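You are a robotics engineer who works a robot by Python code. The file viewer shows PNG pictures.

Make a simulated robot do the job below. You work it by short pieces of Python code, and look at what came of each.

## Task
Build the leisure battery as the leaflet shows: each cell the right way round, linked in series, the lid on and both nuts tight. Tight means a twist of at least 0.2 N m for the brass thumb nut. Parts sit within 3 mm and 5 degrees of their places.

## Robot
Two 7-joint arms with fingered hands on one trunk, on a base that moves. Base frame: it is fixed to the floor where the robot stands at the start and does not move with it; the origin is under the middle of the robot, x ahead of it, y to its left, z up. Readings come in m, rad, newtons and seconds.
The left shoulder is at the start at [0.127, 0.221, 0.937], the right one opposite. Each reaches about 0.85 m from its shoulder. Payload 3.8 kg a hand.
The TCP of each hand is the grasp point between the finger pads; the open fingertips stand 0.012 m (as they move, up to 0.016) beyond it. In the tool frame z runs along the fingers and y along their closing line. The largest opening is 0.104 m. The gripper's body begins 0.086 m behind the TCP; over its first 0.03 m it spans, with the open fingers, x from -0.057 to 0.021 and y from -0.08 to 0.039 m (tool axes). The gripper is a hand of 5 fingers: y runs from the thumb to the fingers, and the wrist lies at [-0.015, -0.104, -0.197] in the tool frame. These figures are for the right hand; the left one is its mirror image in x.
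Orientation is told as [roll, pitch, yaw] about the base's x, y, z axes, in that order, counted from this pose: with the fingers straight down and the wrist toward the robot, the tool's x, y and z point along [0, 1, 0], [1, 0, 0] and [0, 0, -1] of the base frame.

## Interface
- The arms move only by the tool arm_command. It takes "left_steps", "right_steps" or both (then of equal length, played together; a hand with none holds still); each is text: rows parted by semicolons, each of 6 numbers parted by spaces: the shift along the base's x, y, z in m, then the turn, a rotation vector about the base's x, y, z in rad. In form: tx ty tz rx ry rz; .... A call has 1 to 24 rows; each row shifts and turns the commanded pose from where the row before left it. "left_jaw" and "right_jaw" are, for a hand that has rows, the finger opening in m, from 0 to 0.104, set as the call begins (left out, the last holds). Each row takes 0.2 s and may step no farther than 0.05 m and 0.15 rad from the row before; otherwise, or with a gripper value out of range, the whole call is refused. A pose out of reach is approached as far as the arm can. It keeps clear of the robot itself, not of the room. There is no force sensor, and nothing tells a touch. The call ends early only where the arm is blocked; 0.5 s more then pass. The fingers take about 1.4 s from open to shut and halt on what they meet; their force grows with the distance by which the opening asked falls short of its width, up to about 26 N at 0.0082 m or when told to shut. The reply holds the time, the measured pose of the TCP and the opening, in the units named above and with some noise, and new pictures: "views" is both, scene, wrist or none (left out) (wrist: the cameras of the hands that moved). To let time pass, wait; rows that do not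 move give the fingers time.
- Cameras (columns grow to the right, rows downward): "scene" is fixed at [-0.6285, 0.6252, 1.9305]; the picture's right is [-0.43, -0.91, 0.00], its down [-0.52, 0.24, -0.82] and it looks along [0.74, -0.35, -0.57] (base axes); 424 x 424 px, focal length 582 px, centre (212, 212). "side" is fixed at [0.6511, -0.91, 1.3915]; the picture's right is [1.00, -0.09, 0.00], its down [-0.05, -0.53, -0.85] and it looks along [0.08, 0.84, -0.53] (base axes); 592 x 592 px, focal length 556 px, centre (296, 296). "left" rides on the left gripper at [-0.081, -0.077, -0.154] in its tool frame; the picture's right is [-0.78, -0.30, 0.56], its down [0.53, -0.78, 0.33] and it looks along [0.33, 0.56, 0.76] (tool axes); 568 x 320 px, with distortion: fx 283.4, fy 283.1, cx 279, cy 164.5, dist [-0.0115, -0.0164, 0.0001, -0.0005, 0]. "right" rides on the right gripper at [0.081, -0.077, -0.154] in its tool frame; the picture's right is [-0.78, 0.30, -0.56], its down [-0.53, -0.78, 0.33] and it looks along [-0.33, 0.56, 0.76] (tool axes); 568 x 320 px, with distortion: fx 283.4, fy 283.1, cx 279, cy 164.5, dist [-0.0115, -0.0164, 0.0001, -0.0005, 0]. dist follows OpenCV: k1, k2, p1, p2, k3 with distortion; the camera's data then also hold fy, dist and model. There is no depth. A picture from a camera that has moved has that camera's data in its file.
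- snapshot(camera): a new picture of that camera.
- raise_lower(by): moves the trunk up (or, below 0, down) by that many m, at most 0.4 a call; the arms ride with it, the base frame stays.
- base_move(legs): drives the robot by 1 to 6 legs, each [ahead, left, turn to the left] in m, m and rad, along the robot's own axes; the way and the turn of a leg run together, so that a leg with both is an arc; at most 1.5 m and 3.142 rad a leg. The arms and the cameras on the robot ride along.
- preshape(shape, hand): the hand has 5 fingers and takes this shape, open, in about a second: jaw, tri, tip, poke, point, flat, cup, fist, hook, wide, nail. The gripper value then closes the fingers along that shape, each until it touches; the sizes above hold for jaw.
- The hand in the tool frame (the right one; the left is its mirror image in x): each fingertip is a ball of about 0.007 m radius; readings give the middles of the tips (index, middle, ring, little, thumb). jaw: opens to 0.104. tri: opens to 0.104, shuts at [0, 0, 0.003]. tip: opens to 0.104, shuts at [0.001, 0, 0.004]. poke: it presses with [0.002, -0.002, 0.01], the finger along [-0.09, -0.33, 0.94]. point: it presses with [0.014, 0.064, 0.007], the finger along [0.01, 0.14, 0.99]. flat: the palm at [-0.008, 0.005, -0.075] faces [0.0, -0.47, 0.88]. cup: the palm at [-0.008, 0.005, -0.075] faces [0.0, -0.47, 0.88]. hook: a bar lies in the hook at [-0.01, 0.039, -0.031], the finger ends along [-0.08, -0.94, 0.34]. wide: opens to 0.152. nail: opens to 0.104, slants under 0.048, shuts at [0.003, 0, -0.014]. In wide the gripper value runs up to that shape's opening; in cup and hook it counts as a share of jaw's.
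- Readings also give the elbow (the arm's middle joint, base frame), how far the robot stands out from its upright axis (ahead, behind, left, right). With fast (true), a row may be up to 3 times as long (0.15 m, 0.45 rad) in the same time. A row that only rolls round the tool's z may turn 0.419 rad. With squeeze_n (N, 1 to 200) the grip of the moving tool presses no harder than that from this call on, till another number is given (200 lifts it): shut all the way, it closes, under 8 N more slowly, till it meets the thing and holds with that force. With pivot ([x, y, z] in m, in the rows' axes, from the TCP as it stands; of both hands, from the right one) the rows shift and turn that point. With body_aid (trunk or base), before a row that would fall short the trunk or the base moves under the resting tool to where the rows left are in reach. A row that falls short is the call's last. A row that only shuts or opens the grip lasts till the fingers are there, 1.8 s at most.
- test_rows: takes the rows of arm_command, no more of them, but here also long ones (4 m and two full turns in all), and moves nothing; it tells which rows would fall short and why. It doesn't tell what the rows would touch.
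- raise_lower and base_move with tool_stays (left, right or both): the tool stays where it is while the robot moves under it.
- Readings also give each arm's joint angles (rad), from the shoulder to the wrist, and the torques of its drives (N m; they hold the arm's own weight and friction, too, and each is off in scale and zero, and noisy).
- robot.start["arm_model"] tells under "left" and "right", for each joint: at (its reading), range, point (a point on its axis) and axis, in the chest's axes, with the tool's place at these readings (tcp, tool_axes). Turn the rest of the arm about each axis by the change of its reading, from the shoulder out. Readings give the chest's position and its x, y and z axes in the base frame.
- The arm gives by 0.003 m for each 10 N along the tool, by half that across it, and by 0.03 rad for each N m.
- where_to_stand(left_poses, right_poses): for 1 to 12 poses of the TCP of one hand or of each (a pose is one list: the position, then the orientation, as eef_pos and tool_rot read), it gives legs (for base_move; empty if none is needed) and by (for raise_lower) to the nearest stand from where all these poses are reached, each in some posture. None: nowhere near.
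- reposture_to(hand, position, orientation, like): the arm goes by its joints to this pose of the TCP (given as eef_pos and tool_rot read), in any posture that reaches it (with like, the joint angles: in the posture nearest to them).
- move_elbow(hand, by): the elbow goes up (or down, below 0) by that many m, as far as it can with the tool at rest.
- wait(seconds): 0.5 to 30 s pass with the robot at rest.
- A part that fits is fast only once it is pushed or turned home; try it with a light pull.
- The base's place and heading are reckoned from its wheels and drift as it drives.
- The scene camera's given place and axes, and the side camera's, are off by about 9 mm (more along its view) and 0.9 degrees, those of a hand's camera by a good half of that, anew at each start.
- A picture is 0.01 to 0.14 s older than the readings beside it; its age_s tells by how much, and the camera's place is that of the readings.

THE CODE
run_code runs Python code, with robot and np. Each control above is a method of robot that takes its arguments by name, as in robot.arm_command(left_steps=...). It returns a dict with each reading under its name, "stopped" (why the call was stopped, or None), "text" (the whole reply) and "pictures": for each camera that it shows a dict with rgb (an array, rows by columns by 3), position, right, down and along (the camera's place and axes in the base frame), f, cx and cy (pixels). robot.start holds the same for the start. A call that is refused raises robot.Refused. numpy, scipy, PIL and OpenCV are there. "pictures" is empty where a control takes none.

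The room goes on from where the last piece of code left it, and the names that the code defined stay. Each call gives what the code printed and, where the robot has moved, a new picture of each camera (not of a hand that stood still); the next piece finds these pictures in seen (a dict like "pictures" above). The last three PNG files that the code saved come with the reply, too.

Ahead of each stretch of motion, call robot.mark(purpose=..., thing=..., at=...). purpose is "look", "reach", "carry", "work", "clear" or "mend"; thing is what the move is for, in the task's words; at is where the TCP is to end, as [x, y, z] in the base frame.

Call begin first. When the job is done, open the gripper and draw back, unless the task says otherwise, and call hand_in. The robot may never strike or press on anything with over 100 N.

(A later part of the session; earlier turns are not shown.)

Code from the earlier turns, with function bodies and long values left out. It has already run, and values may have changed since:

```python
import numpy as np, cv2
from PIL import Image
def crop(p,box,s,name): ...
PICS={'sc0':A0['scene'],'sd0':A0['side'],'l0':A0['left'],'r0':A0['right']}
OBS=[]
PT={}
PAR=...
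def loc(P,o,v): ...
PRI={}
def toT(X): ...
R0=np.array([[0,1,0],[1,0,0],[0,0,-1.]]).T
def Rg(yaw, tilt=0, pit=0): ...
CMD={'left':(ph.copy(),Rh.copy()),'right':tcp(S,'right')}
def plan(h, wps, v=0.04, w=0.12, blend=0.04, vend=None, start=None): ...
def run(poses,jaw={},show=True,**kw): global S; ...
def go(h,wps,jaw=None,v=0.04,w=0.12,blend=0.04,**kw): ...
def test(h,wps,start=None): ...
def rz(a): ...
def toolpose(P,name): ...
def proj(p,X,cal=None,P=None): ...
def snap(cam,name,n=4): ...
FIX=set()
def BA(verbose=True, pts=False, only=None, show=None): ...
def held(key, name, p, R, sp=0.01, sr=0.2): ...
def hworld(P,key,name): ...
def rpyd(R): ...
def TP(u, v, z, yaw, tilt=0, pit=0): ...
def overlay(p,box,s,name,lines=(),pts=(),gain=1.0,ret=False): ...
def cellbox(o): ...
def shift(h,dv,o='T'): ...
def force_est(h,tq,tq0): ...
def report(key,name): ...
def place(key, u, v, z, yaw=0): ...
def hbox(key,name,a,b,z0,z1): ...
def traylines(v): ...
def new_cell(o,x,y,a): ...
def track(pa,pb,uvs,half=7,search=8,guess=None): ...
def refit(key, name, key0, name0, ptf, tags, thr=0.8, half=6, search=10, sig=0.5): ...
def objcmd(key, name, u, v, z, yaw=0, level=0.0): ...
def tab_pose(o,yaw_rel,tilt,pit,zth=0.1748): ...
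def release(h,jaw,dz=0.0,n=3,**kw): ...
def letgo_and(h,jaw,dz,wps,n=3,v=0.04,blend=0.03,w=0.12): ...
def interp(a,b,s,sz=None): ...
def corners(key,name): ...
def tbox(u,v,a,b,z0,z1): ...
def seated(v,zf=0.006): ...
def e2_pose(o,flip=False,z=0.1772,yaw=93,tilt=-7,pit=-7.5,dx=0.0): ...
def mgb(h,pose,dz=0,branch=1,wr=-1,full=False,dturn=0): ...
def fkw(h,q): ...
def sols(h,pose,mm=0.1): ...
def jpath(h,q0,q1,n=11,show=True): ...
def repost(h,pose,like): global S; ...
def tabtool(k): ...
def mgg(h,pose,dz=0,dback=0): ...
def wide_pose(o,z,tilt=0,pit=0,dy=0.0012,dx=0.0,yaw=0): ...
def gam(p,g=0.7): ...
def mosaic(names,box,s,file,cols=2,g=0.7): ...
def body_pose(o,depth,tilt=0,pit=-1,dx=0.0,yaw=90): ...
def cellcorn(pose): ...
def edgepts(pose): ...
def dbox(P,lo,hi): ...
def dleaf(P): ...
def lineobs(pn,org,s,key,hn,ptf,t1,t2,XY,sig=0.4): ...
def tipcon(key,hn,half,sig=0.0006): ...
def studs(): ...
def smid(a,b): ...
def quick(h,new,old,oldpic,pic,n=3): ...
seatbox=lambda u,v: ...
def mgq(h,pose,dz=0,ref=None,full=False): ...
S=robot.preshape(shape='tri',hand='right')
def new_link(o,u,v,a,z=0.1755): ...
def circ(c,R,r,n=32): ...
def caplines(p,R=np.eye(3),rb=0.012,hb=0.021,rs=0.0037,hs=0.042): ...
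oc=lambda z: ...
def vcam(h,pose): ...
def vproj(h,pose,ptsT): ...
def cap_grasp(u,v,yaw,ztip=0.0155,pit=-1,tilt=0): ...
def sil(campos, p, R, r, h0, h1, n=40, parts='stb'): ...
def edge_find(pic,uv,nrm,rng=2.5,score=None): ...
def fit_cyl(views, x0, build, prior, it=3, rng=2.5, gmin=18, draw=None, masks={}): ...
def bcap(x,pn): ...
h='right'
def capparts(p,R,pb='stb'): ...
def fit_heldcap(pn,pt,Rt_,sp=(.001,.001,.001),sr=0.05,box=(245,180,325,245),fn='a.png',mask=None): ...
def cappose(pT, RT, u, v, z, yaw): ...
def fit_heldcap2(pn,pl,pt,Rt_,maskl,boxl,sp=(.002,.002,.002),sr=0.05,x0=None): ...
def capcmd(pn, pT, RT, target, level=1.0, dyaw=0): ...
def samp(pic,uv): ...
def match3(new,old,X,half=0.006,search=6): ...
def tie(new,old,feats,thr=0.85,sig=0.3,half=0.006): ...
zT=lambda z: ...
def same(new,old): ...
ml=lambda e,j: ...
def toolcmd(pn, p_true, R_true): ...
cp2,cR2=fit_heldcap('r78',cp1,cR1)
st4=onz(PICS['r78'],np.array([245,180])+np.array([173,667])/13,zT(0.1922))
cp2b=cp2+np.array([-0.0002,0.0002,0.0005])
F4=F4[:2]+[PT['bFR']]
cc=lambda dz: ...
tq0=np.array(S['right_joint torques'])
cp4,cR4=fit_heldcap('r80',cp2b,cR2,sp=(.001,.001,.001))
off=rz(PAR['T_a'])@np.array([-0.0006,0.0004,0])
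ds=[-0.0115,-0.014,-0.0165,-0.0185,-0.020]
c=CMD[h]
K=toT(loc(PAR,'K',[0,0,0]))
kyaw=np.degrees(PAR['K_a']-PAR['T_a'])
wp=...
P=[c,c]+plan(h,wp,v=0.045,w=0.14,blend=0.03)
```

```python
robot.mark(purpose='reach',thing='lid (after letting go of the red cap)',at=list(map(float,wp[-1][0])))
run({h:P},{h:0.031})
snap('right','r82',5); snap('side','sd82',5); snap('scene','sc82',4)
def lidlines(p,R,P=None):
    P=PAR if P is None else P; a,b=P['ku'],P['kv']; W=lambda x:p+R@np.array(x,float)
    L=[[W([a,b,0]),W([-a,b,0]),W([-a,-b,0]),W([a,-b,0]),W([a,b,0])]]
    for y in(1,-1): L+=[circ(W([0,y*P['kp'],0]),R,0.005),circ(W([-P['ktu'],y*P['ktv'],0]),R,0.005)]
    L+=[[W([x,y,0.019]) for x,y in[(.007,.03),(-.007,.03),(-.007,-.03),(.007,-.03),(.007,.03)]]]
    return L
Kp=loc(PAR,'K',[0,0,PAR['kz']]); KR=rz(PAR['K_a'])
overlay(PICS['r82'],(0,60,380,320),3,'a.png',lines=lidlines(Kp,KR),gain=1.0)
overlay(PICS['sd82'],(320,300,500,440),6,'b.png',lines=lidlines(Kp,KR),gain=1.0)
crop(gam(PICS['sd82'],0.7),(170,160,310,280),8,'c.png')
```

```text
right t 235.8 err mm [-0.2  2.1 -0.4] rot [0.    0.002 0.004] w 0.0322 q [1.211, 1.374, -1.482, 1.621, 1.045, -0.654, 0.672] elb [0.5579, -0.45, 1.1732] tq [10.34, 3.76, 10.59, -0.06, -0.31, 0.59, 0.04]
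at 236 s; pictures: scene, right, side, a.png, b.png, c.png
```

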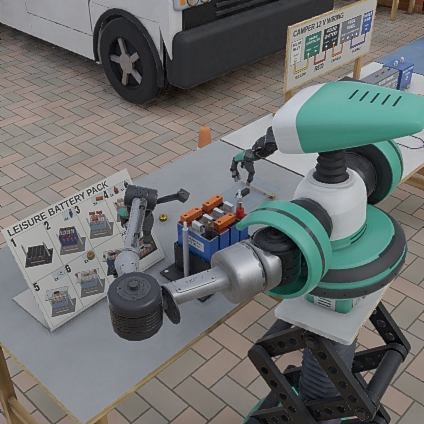

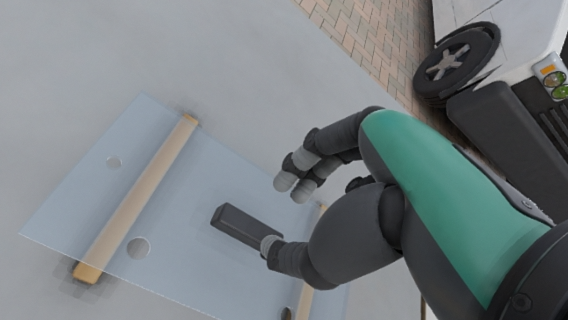

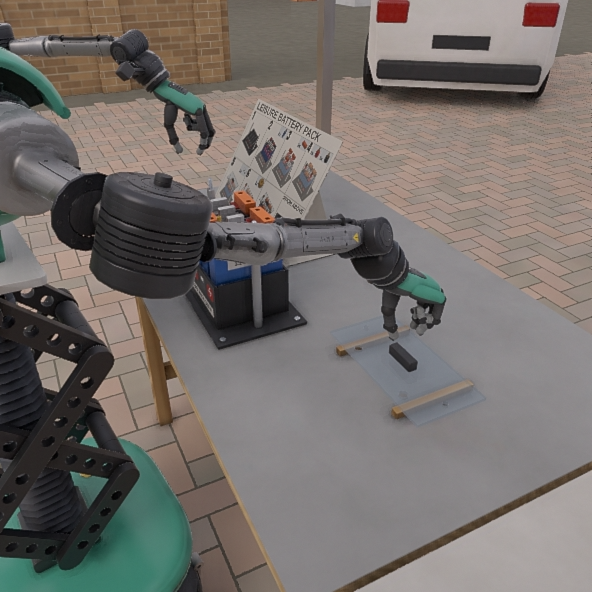

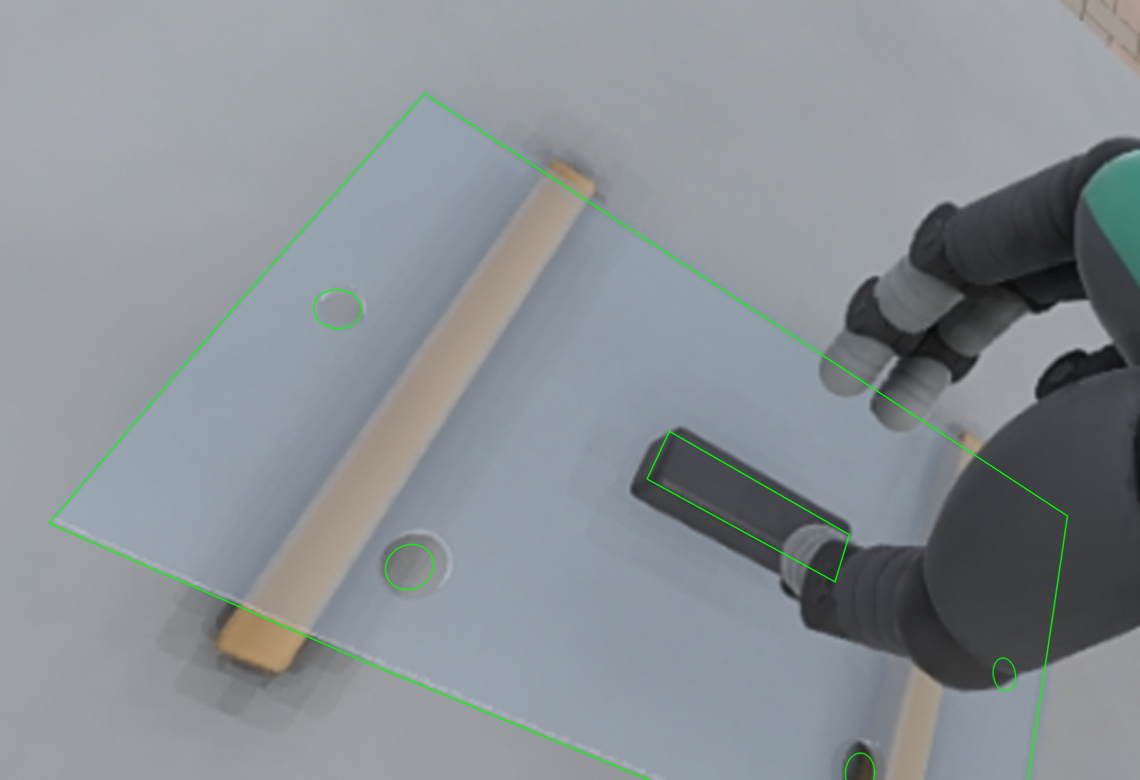

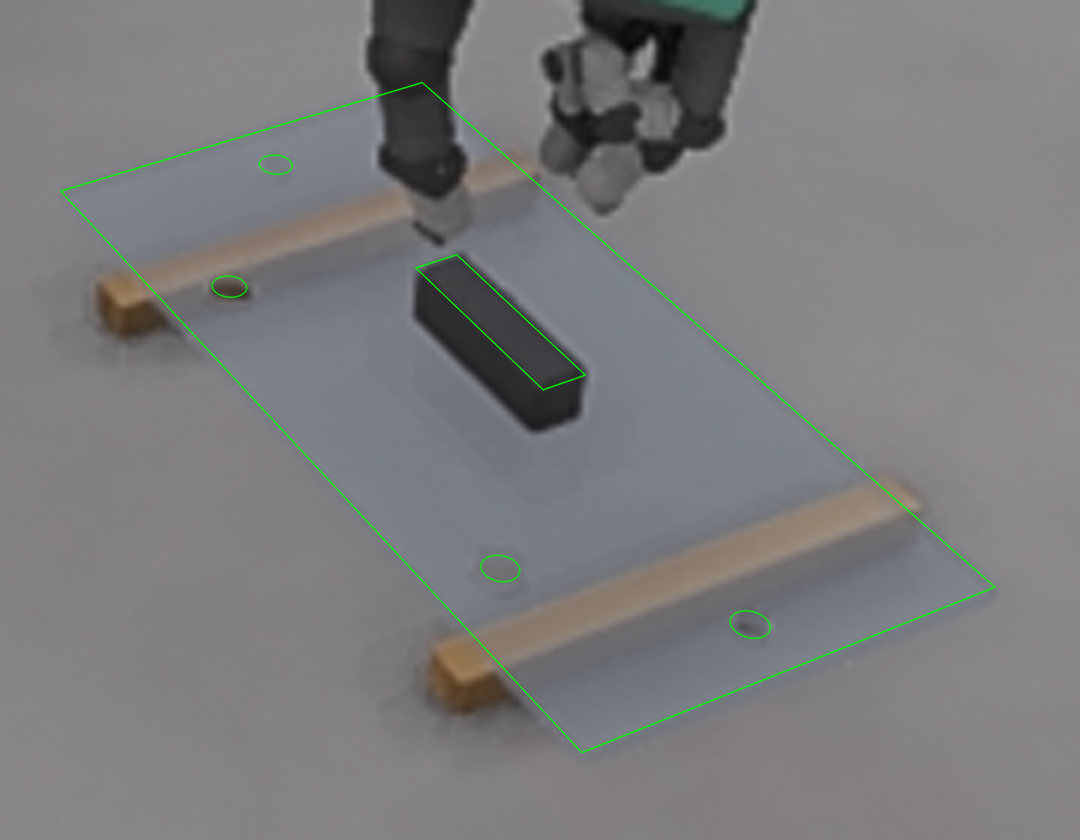

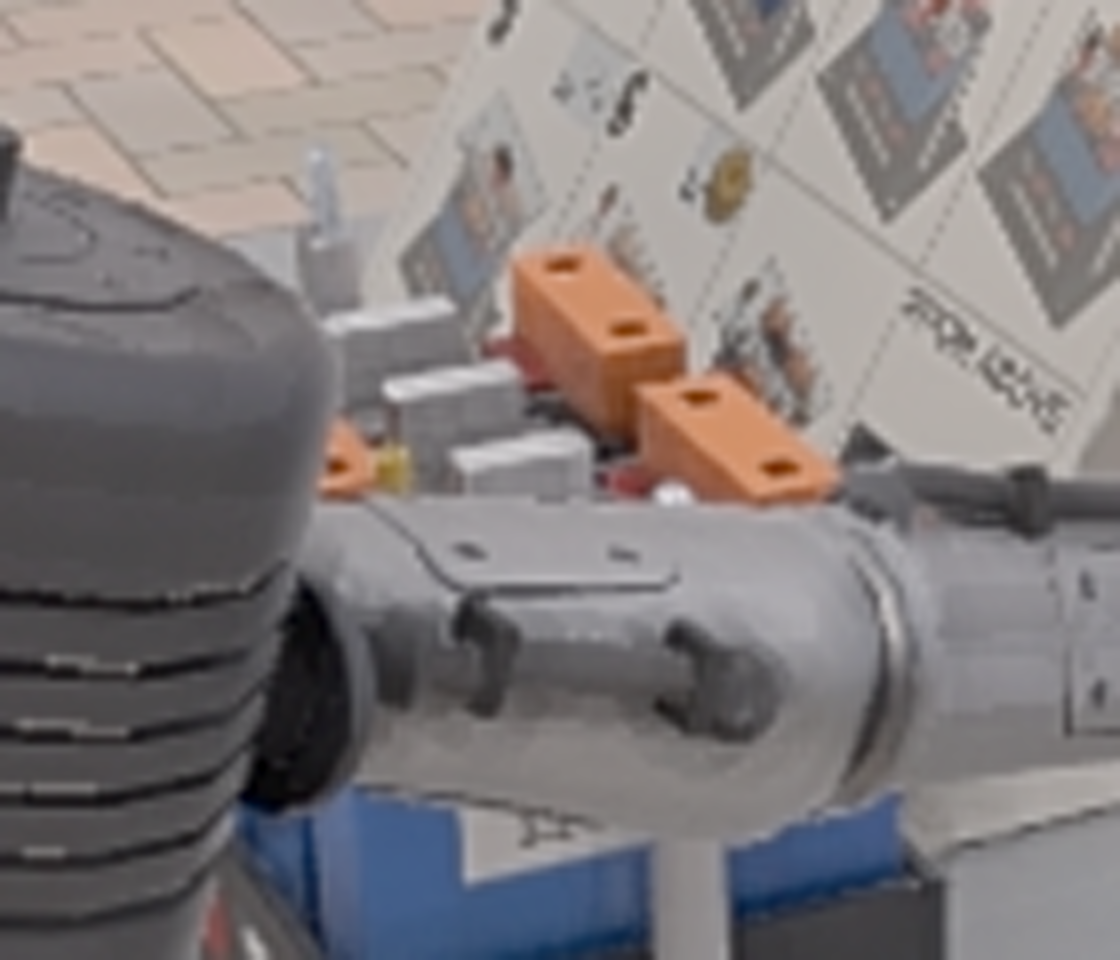

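```python
def stretch(p,box):
    x0,y0,x1,y1=box; im=p['rgb'].astype(float); c=im[y0:y1,x0:x1]; lo,hi=np.percentile(c,1),np.percentile(c,99.5)
    q=dict(p); q['rgb']=np.clip((im-lo)/(hi-lo)*235+10,0,255).astype(np.uint8); return q
def zooms(pn,pts,file,half=14,s=12,lines=(),cols=3,marks=()):
    ims=[]; orgs=[]
    for X in pts:
        uv=proj(PICS[pn],X); H,W=PICS[pn]['rgb'].shape[:2]
        x0=int(np.clip(round(uv[0])-half,0,W-2*half)); y0=int(np.clip(round(uv[1])-half,0,H-2*half)); bx=(x0,y0,x0+2*half,y0+2*half)
        ims.append(overlay(stretch(PICS[pn],bx),bx,s,'x.png',lines=lines,pts=marks,ret=True)); orgs.append((x0,y0))
    while len(ims)%cols: ims.append(np.zeros_like(ims[0]))
    Image.fromarray(np.vstack([np.hstack(ims[i:i+cols]) for i in range(0,len(ims),cols)])).save(file)
    n=2*half*s
    return lambda X,Y:np.array(orgs[int(Y//n)*cols+int(X//n)])+np.array([X%n,Y%n])/s
z1=zooms('r82',[PT[k] for k in('kpL','ktL','ktR','kFL','kBL')]+[Kp+KR@[0,0.03,0.012]],'a.png',half=16,s=12)
z2=zooms('sd82',[PT[k] for k in('kpL','kpR','ktL','kFR','kBR','kFL')],'b.png',half=8,s=22)
print([(k,np.round(toT(PT[k]),4)) for k in('kpL','kpR','ktL','ktR','kFL','kFR','kBL','kBR')])
```

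```text
[('kpL', array([ 0.1695, -0.2181,  0.0174])), ('kpR', array([ 0.1698, -0.4418,  0.0174])), ('ktL', array([ 0.1247, -0.2635,  0.0174])), ('ktR', array([ 0.1249, -0.3964,  0.0174])), ('kFL', array([ 0.1037, -0.201 ,  0.0174])), ('kFR', array([ 0.1041, -0.459 ,  0.0174])), ('kBL', array([ 0.2352, -0.2008,  0.0174])), ('kBR', array([ 0.2356, -0.4589,  0.0174]))]
at 236 s; pictures: a.png, b.png
```

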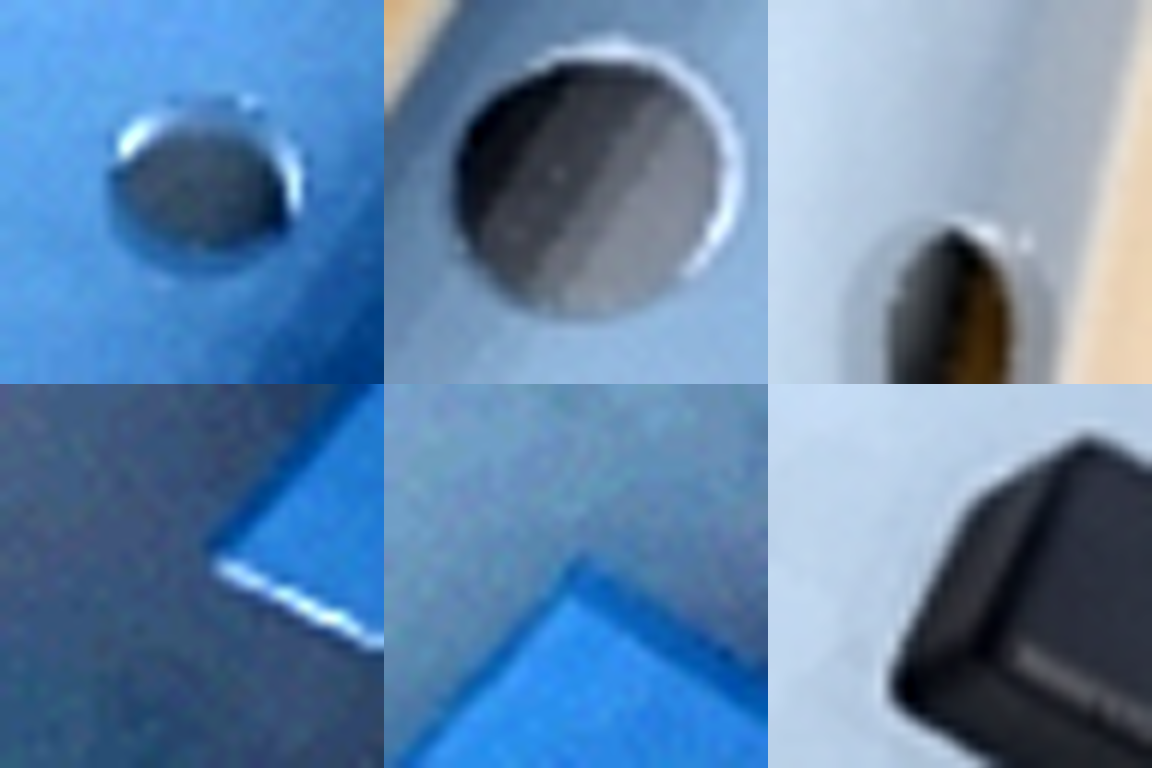

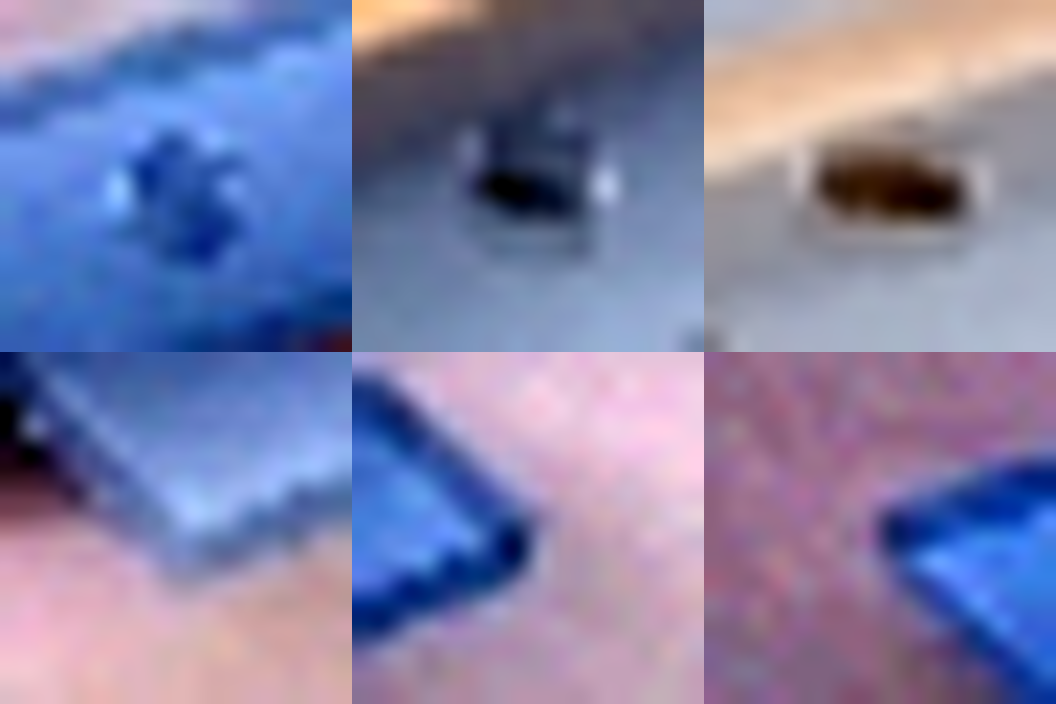

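```python
OBS[:]=[o for o in OBS if o[1] not in('kpL','kpR','ktL','ktR','kFL','kFR','kBL','kBR')]
for k,xy in {'kpL':(203,187),'ktL':(589,188),'kFL':(214,564),'kBL':(577,574)}.items(): OBS.append(('r82',k,z1(*xy),0.35))
OBS.append(('r82','ktR',z1(950,342),0.8))
for k,xy in {'kpL':(182,195),'kpR':(530,193),'ktL':(893,188),'kFR':(191,562),'kBR':(529,546),'kFL':(885,540)}.items(): OBS.append(('sd82',k,z2(*xy),0.35))
print({k:PRI.get(k) for k in('ku','kv','kz','kp','ktu','ktv','K_x','K_a')}, [k for k in FIX])
PRI['kp']=(0.1122,0.0004); PRI['ktu']=(0.0451,0.0004); PRI['ktv']=(0.0666,0.0004)
BA(only=['r82','sd82'],show=['K_','ku','kv','kz','kp','ktu','ktv'])
print([round(PAR['r82#%d'%i],4) for i in range(6)], toT(loc(PAR,'K',[0,0,0])), np.degrees(PAR['K_a']-PAR['T_a']))
def lidlines(p,R,P=None,th=0.004):
    P=PAR if P is None else P; a,b=P['ku'],P['kv']; W=lambda x:p+R@np.array(x,float); L=[]
    for z in(th/2,-th/2):
        L+=[[W([a,b,z]),W([-a,b,z]),W([-a,-b,z]),W([a,-b,z]),W([a,b,z])]]
        for y in(1,-1): L+=[circ(W([0,y*P['kp'],z]),R,0.0053),circ(W([-P['ktu'],y*P['ktv'],z]),R,0.007)]
    for z in(th/2,th/2+0.02): L+=[[W([x,y,z]) for x,y in[(.007,.03),(-.007,.03),(-.007,-.03),(.007,-.03),(.007,.03)]]]
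    return L
Kp=loc(PAR,'K',[0,0,PAR['kz']]); KR=rz(PAR['K_a'])
zooms('r82',[PT[k] for k in('kpL','ktL','ktR','kFL','kBL')]+[Kp+KR@[0,0.03,0.012]],'a.png',half=16,s=12,lines=lidlines(Kp,KR))
overlay(PICS['sd82'],(380,335,430,380),18,'b.png',lines=lidlines(Kp,KR),gain=1.3)
```

```text
{'ku': None, 'kv': None, 'kz': None, 'kp': None, 'ktu': None, 'ktv': None, 'K_x': None, 'K_a': None} []
K_x 0.8903(0.0003); K_y -0.2022(0.0007); K_a 21.65deg(0.10); ku 0.0658(0.0002); kv 0.1296(0.0003); kz 0.0160(0.0006); kp 0.1120(0.0002); ktu 0.0451(0.0002); ktv 0.0662(0.0002)
rms 0.3989706088996234
[np.float64(-0.0005), np.float64(0.0001), np.float64(-0.0004), np.float64(-0.0003), np.float64(0.0002), np.float64(0.0)] [ 0.1702 -0.3302  0.    ] 0.05118251773653201
at 236 s; pictures: a.png, b.png
```

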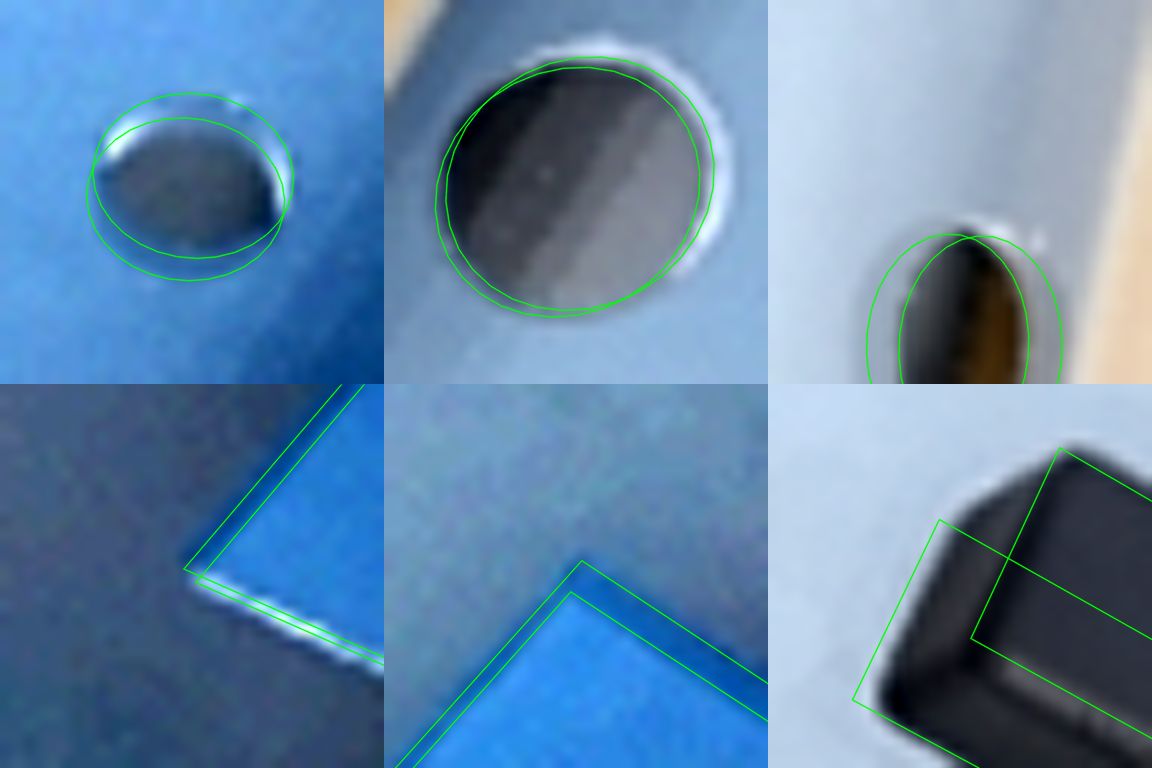

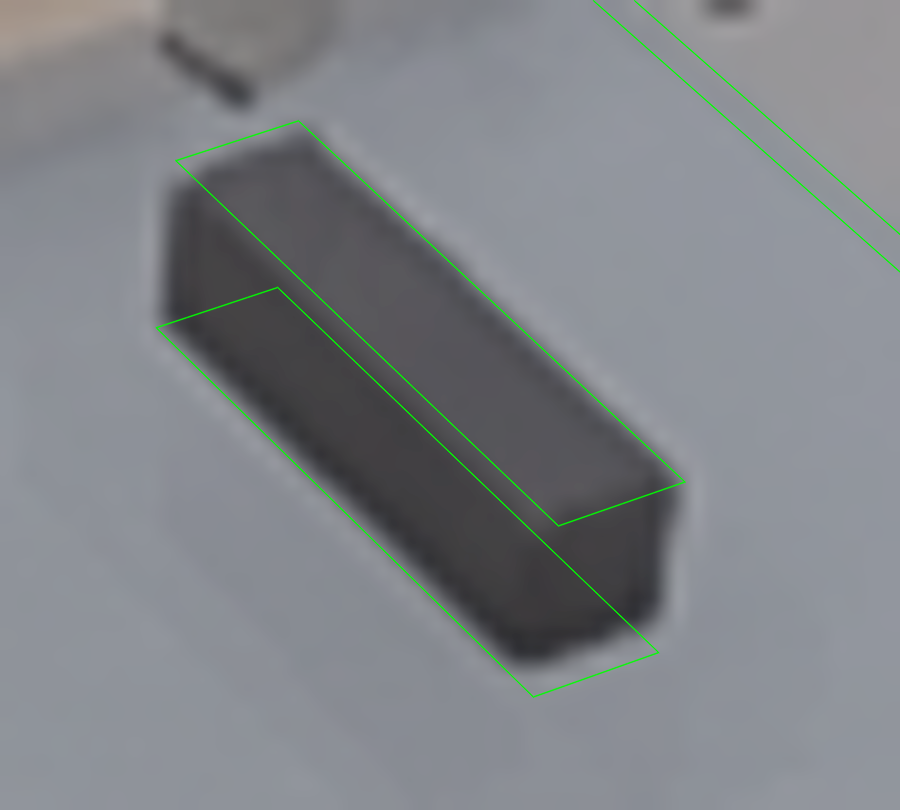

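```python
R=KR@Rg(0,0,-1)
gL=toolcmd('r82',loc(PAR,'K',[0,0,0.0300])-R@np.array([0,0,0.0035]),R)
test(h,[gL])
robot.mark(purpose='reach',thing='lid (by its handle)',at=list(map(float,gL[0])))
go(h,[gL],v=0.015)
snap('right','r83',5)
z1=zooms('r83',[PT[k] for k in('kpL','ktL','kFL','kBL')]+[Kp+KR@[0,0.03,0.012],Kp+KR@[0,-0.0,0.012]],'a.png',half=18,s=11,lines=lidlines(Kp,KR))
t,Rt=toolpose(PAR,'r83'); print('tips in lid',((t+PICS['r83']['tips']@Rt.T-Kp)@KR)[[0,1,4]], rpyd(KR.T@Rt@R0.T))
```

```text
every row is in reach
right fingertips at the last pose, as now bent (base frame): [[0.905, -0.185, 0.811], [0.912, -0.2, 0.812], [0.89, -0.226, 0.869], [0.893, -0.237, 0.876], [0.866, -0.209, 0.811]]
right t 237.4 err mm [-0.   1.4  0.3] rot [-0.003  0.002  0.006] w 0.0322 q [1.126, 1.309, -1.508, 1.536, 0.967, -0.55, 0.735] elb [0.565, -0.438, 1.1576] tq [10.39, 4.61, 10.05, 0.05, -0.38, 0.72, 0.03]
tips in lid [[ 0.0211  0.0082  0.0143]
 [ 0.0213 -0.0083  0.016 ]
 [-0.025  -0.      0.0147]] [-0.125  -0.9     0.2269]
at 237 s; pictures: scene, right, side, a.png
```

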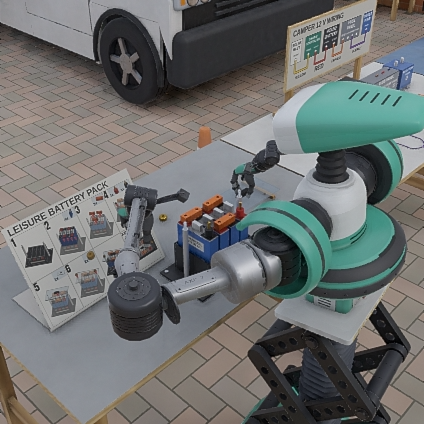

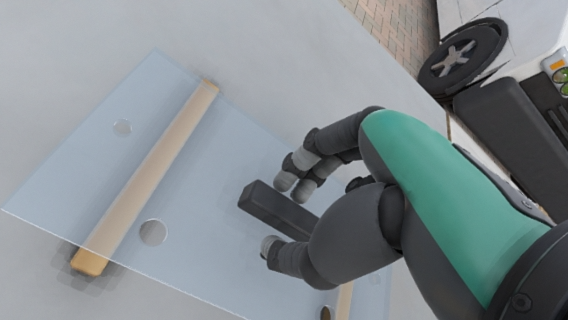

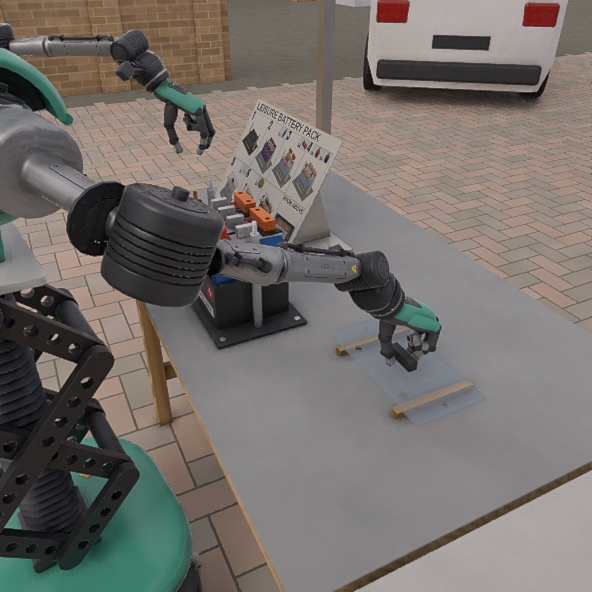

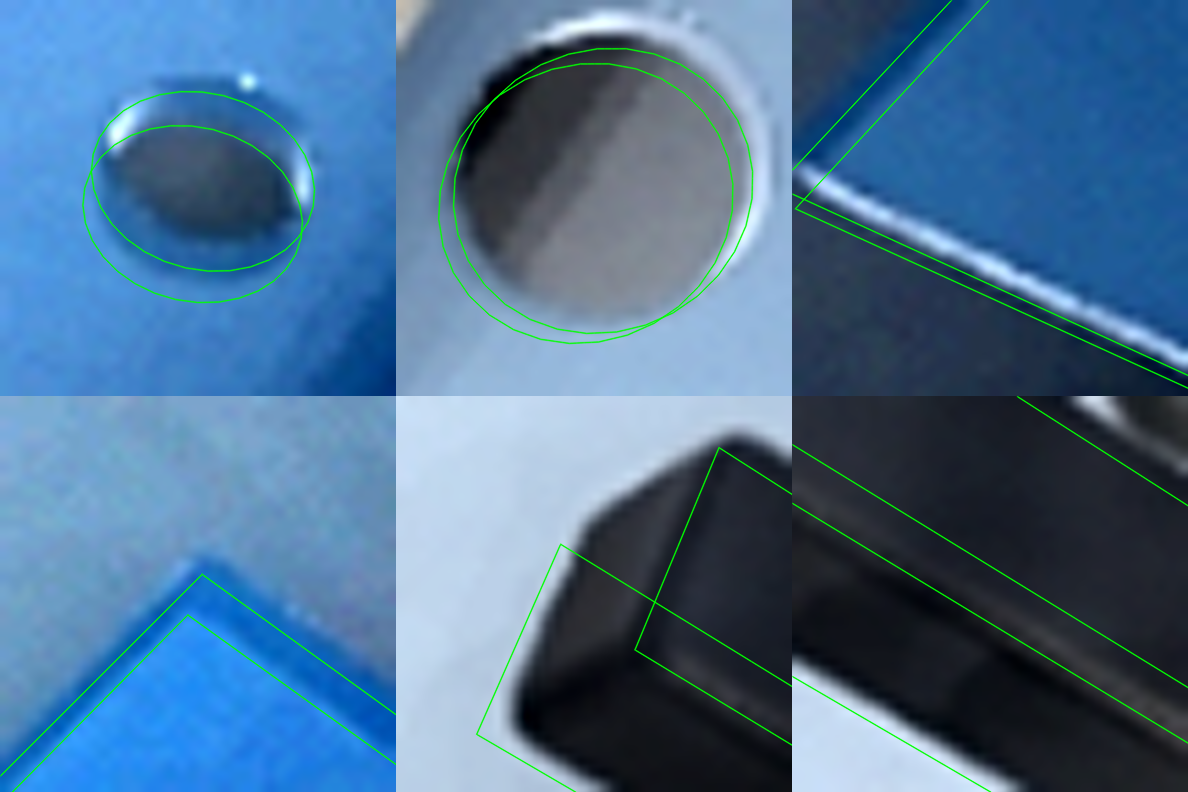

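```python
c=CMD[h]; g2=(c[0]+KR@np.array([0.002,0,-0.0003]),c[1])
run({h:[g2,g2]},{h:0.0},squeeze_n=20)
snap('right','r84',5); snap('side','sd84',5); print(S['right_fingertips'],S['right_width'])
z1=zooms('r84',[PT[k] for k in('kpL','ktL','kFL','kBL','ktR','kpR')],'a.png',half=18,s=11,lines=lidlines(Kp,KR))
z2=zooms('sd84',[PT[k] for k in('kpL','kpR','ktL','kFR','kBR','kFL')],'b.png',half=8,s=22,lines=lidlines(Kp,KR))
```

```text
right t 238.3 err mm [-1.7  0.8  0.8] rot [-0.002  0.     0.006] w 0.0158 q [1.126, 1.304, -1.506, 1.525, 0.97, -0.548, 0.728] elb [0.5656, -0.4427, 1.1545] tq [10.63, 4.44, 9.85, -0.31, -0.08, 0.53, -0.03]
[[0.0075, 0.0139, 0.0037], [-0.0085, 0.0134, 0.0038], [-0.0252, -0.0069, -0.0551], [-0.0357, -0.0078, -0.0621], [0.0003, -0.0168, 0.0032]] 0.0158
at 238 s; pictures: scene, right, side, a.png, b.png
```

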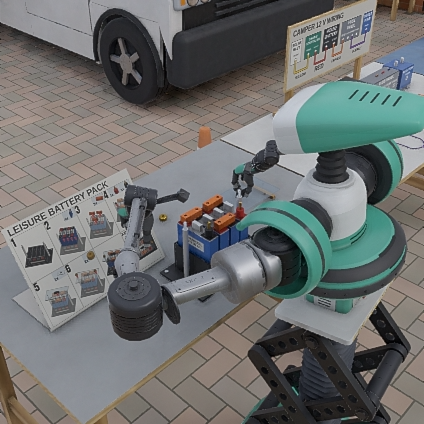

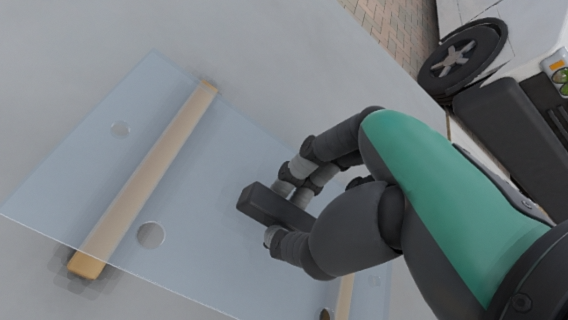

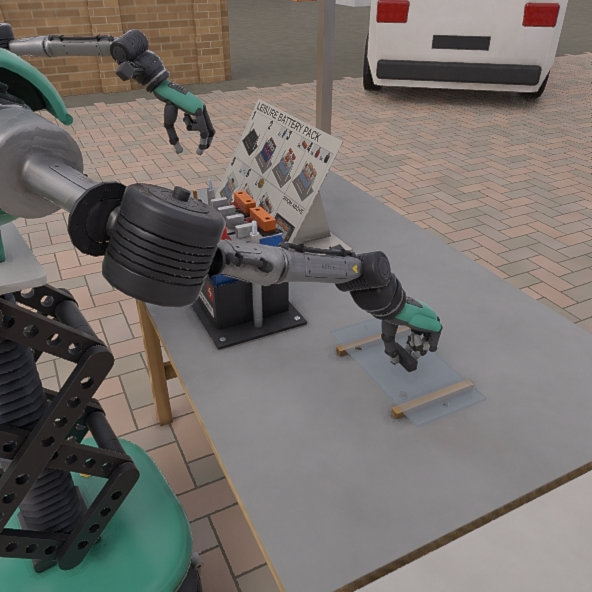

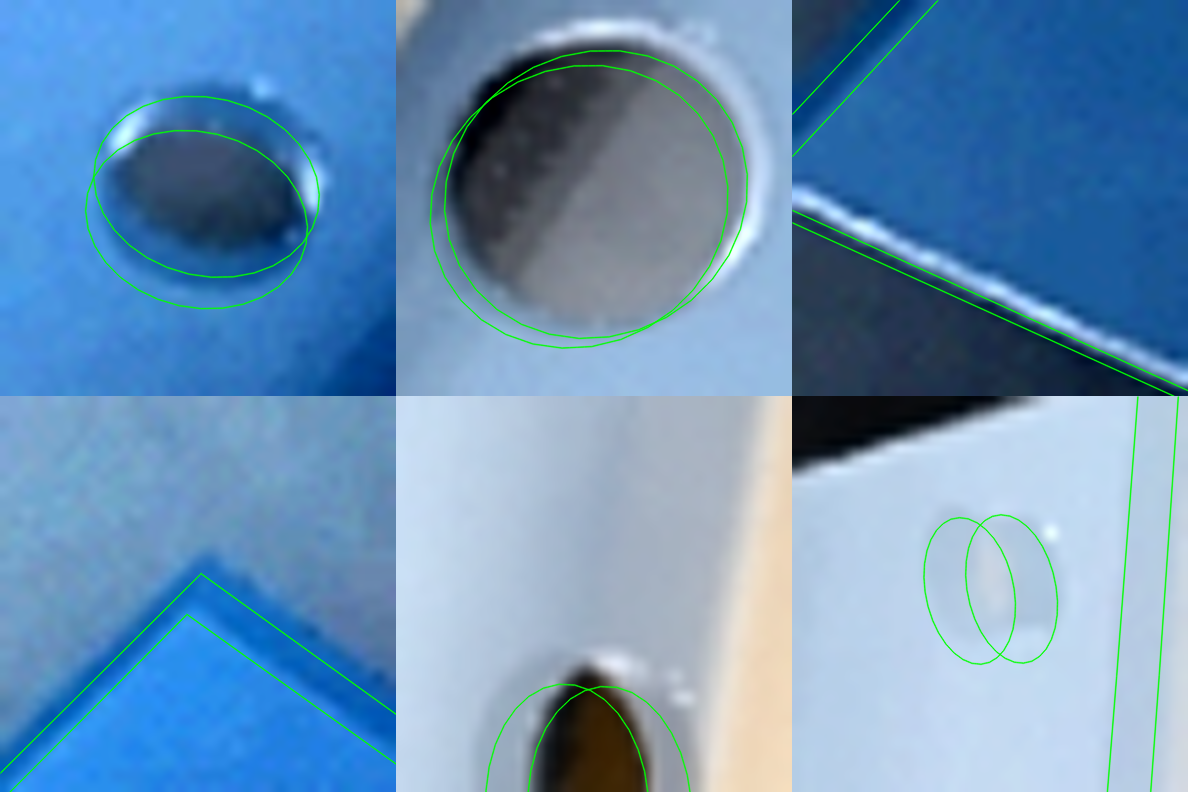

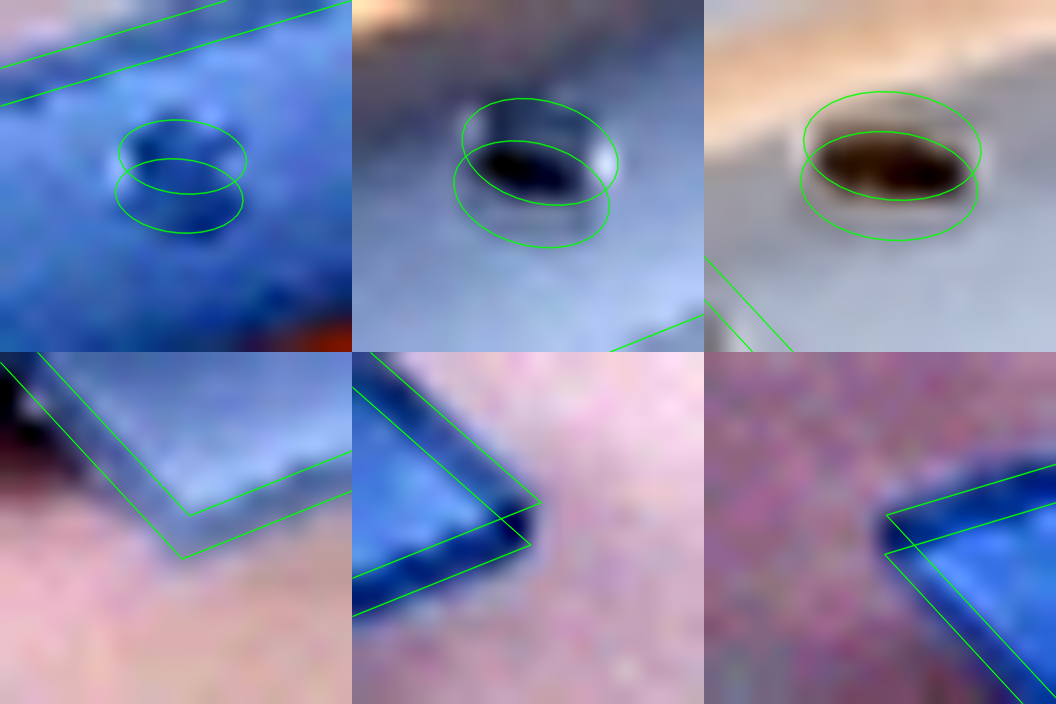

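```python
for k,xy in {'kpL':(208,186),'ktL':(601,180),'kBL':(198,580),'kpR':(993,578)}.items(): OBS.append(('r84',k,z1(*xy),0.35))
BA(only=['r84'],show=['zzz']); print([round(PAR['r84#%d'%i],4) for i in range(6)])
held('hK0','r84',Kp,KR,0.001,0.01); report('hK0','r84')
c=CMD[h]; tq_empty=np.array(S['right_joint torques'])
lk=lambda u,v,z,key='hK0',pn='r84',level=1.0,yaw=0: objcmd(key,pn,u,v,z,yaw=yaw,level=level)
wp=[(c[0]+[0,0,0.05],c[1]),lk(0.11,-0.315,0.2),lk(0.05,-0.26,0.258),lk(0.005,-0.09,0.262),lk(0,0,0.255),lk(0,0,0.241)]
print([mgq(h,w) for w in wp]); test(h,wp)
P=plan(h,wp,v=0.036,w=0.1,blend=0.035); print(len(P)); print(np.round([toT(p[0]) for p in P],3))
```

```text
rms 0.37836395880640594
[np.float64(-0.0007), np.float64(-0.0005), np.float64(-0.0004), np.float64(-0.0003), np.float64(-0.0001), np.float64(-0.0002)]
obj in T [ 0.1702 -0.3302  0.016 ] rpy in T [0.     0.     0.0512]
tips in obj
 [[ 0.0141  0.0069  0.0149]
 [ 0.0136 -0.0092  0.0148]
 [-0.0166 -0.0005  0.0148]]
[0.9, 0.52, 0.23, 0.05, 0.16, 0.16]
every row is in reach
right fingertips at the last pose, as now bent (base frame): [[0.62, 0.057, 1.036], [0.626, 0.042, 1.036], [0.611, 0.018, 1.094], [0.614, 0.008, 1.101], [0.594, 0.038, 1.036]]
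19
[[ 0.171 -0.328  0.045]
 [ 0.17  -0.328  0.067]
 [ 0.163 -0.326  0.099]
 [ 0.15  -0.323  0.13 ]
 [ 0.136 -0.32   0.161]
 [ 0.122 -0.316  0.192]
 [ 0.106 -0.307  0.219]
 [ 0.086 -0.291  0.241]
 [ 0.066 -0.272  0.26 ]
 [ 0.05  -0.248  0.273]
 [ 0.04  -0.217  0.277]
 [ 0.031 -0.184  0.277]
 [ 0.022 -0.152  0.278]
 [ 0.013 -0.119  0.279]
 [ 0.007 -0.085  0.279]
 [ 0.003 -0.052  0.277]
 [ 0.001 -0.019  0.273]
 [ 0.     0.     0.268]
 [ 0.     0.002  0.259]]
at 238 s; pictures: scene, side
```

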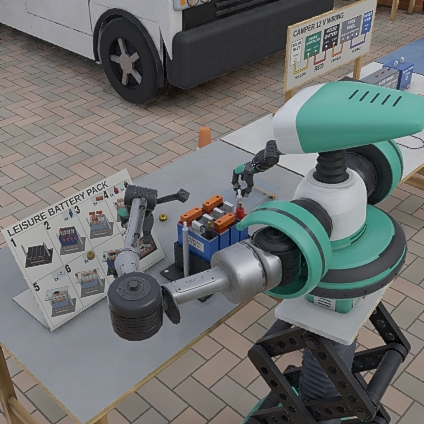

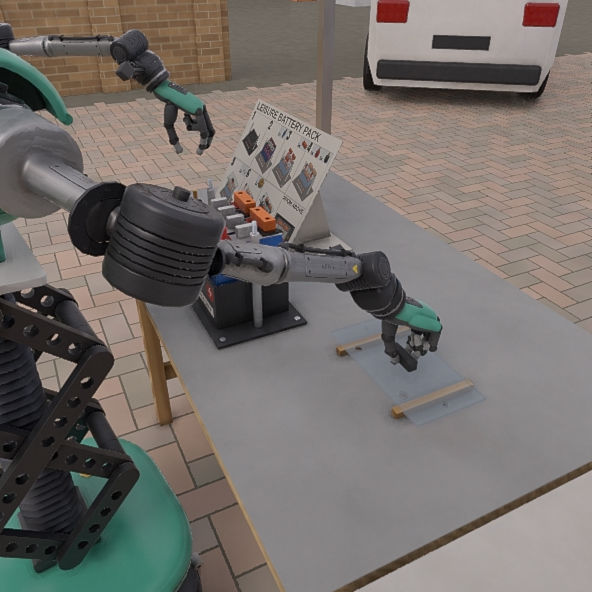

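```python
wp=[(c[0]+[0,0,0.05],c[1]),lk(0.125,-0.30,0.215)]
robot.mark(purpose='carry',thing='lid',at=list(map(float,lk(0,0,0.2)[0])))
go(h,wp,v=0.034,w=0.1,blend=0.035)
quick(h,'hK1','hK0','r84','r85',5); snap('side','sd85',5); print(S['right_fingertips'],S['right_width'])
LIDP={'kpL':lambda P:np.array([0,P['kp'],0]),'kpR':lambda P:np.array([0,-P['kp'],0]),'ktL':lambda P:np.array([-P['ktu'],P['ktv'],0]),'ktR':lambda P:np.array([-P['ktu'],-P['ktv'],0]),
      'kFL':lambda P:np.array([-P['ku'],P['kv'],0]),'kFR':lambda P:np.array([-P['ku'],-P['kv'],0]),'kBL':lambda P:np.array([P['ku'],P['kv'],0]),'kBR':lambda P:np.array([P['ku'],-P['kv'],0])}
def lidpts(key,pn,ks):
    p,R=hworld(PAR,key,pn); return [p+R@LIDP[k](PAR) for k in ks]
L=lidlines(*hworld(PAR,'hK1','r85'))
z1=zooms('r85',lidpts('hK1','r85',('kpL','ktL','kFL','kBL','ktR','kpR')),'a.png',half=18,s=11,lines=L)
overlay(PICS['sd85'],(290,180,500,340),5,'b.png',lines=L)
```

```text
right t 240.6 err mm [ 0.5 -0.2  1.4] rot [-0.002  0.     0.007] w 0.013 q [1.333, 1.573, -1.244, 1.962, 1.194, -1.021, 0.644] elb [0.5188, -0.4877, 1.2077] tq [9.38, 2.09, 12.16, -0.88, -0.42, 0.89, -0.04]
[[0.0076, 0.0132, 0.0044], [-0.0081, 0.0127, 0.0039], [-0.0243, -0.0042, -0.0657], [-0.0365, -0.0062, -0.0712], [-0.0004, -0.0144, 0.0033]] 0.013
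at 241 s; pictures: scene, right, side, a.png, b.png
```

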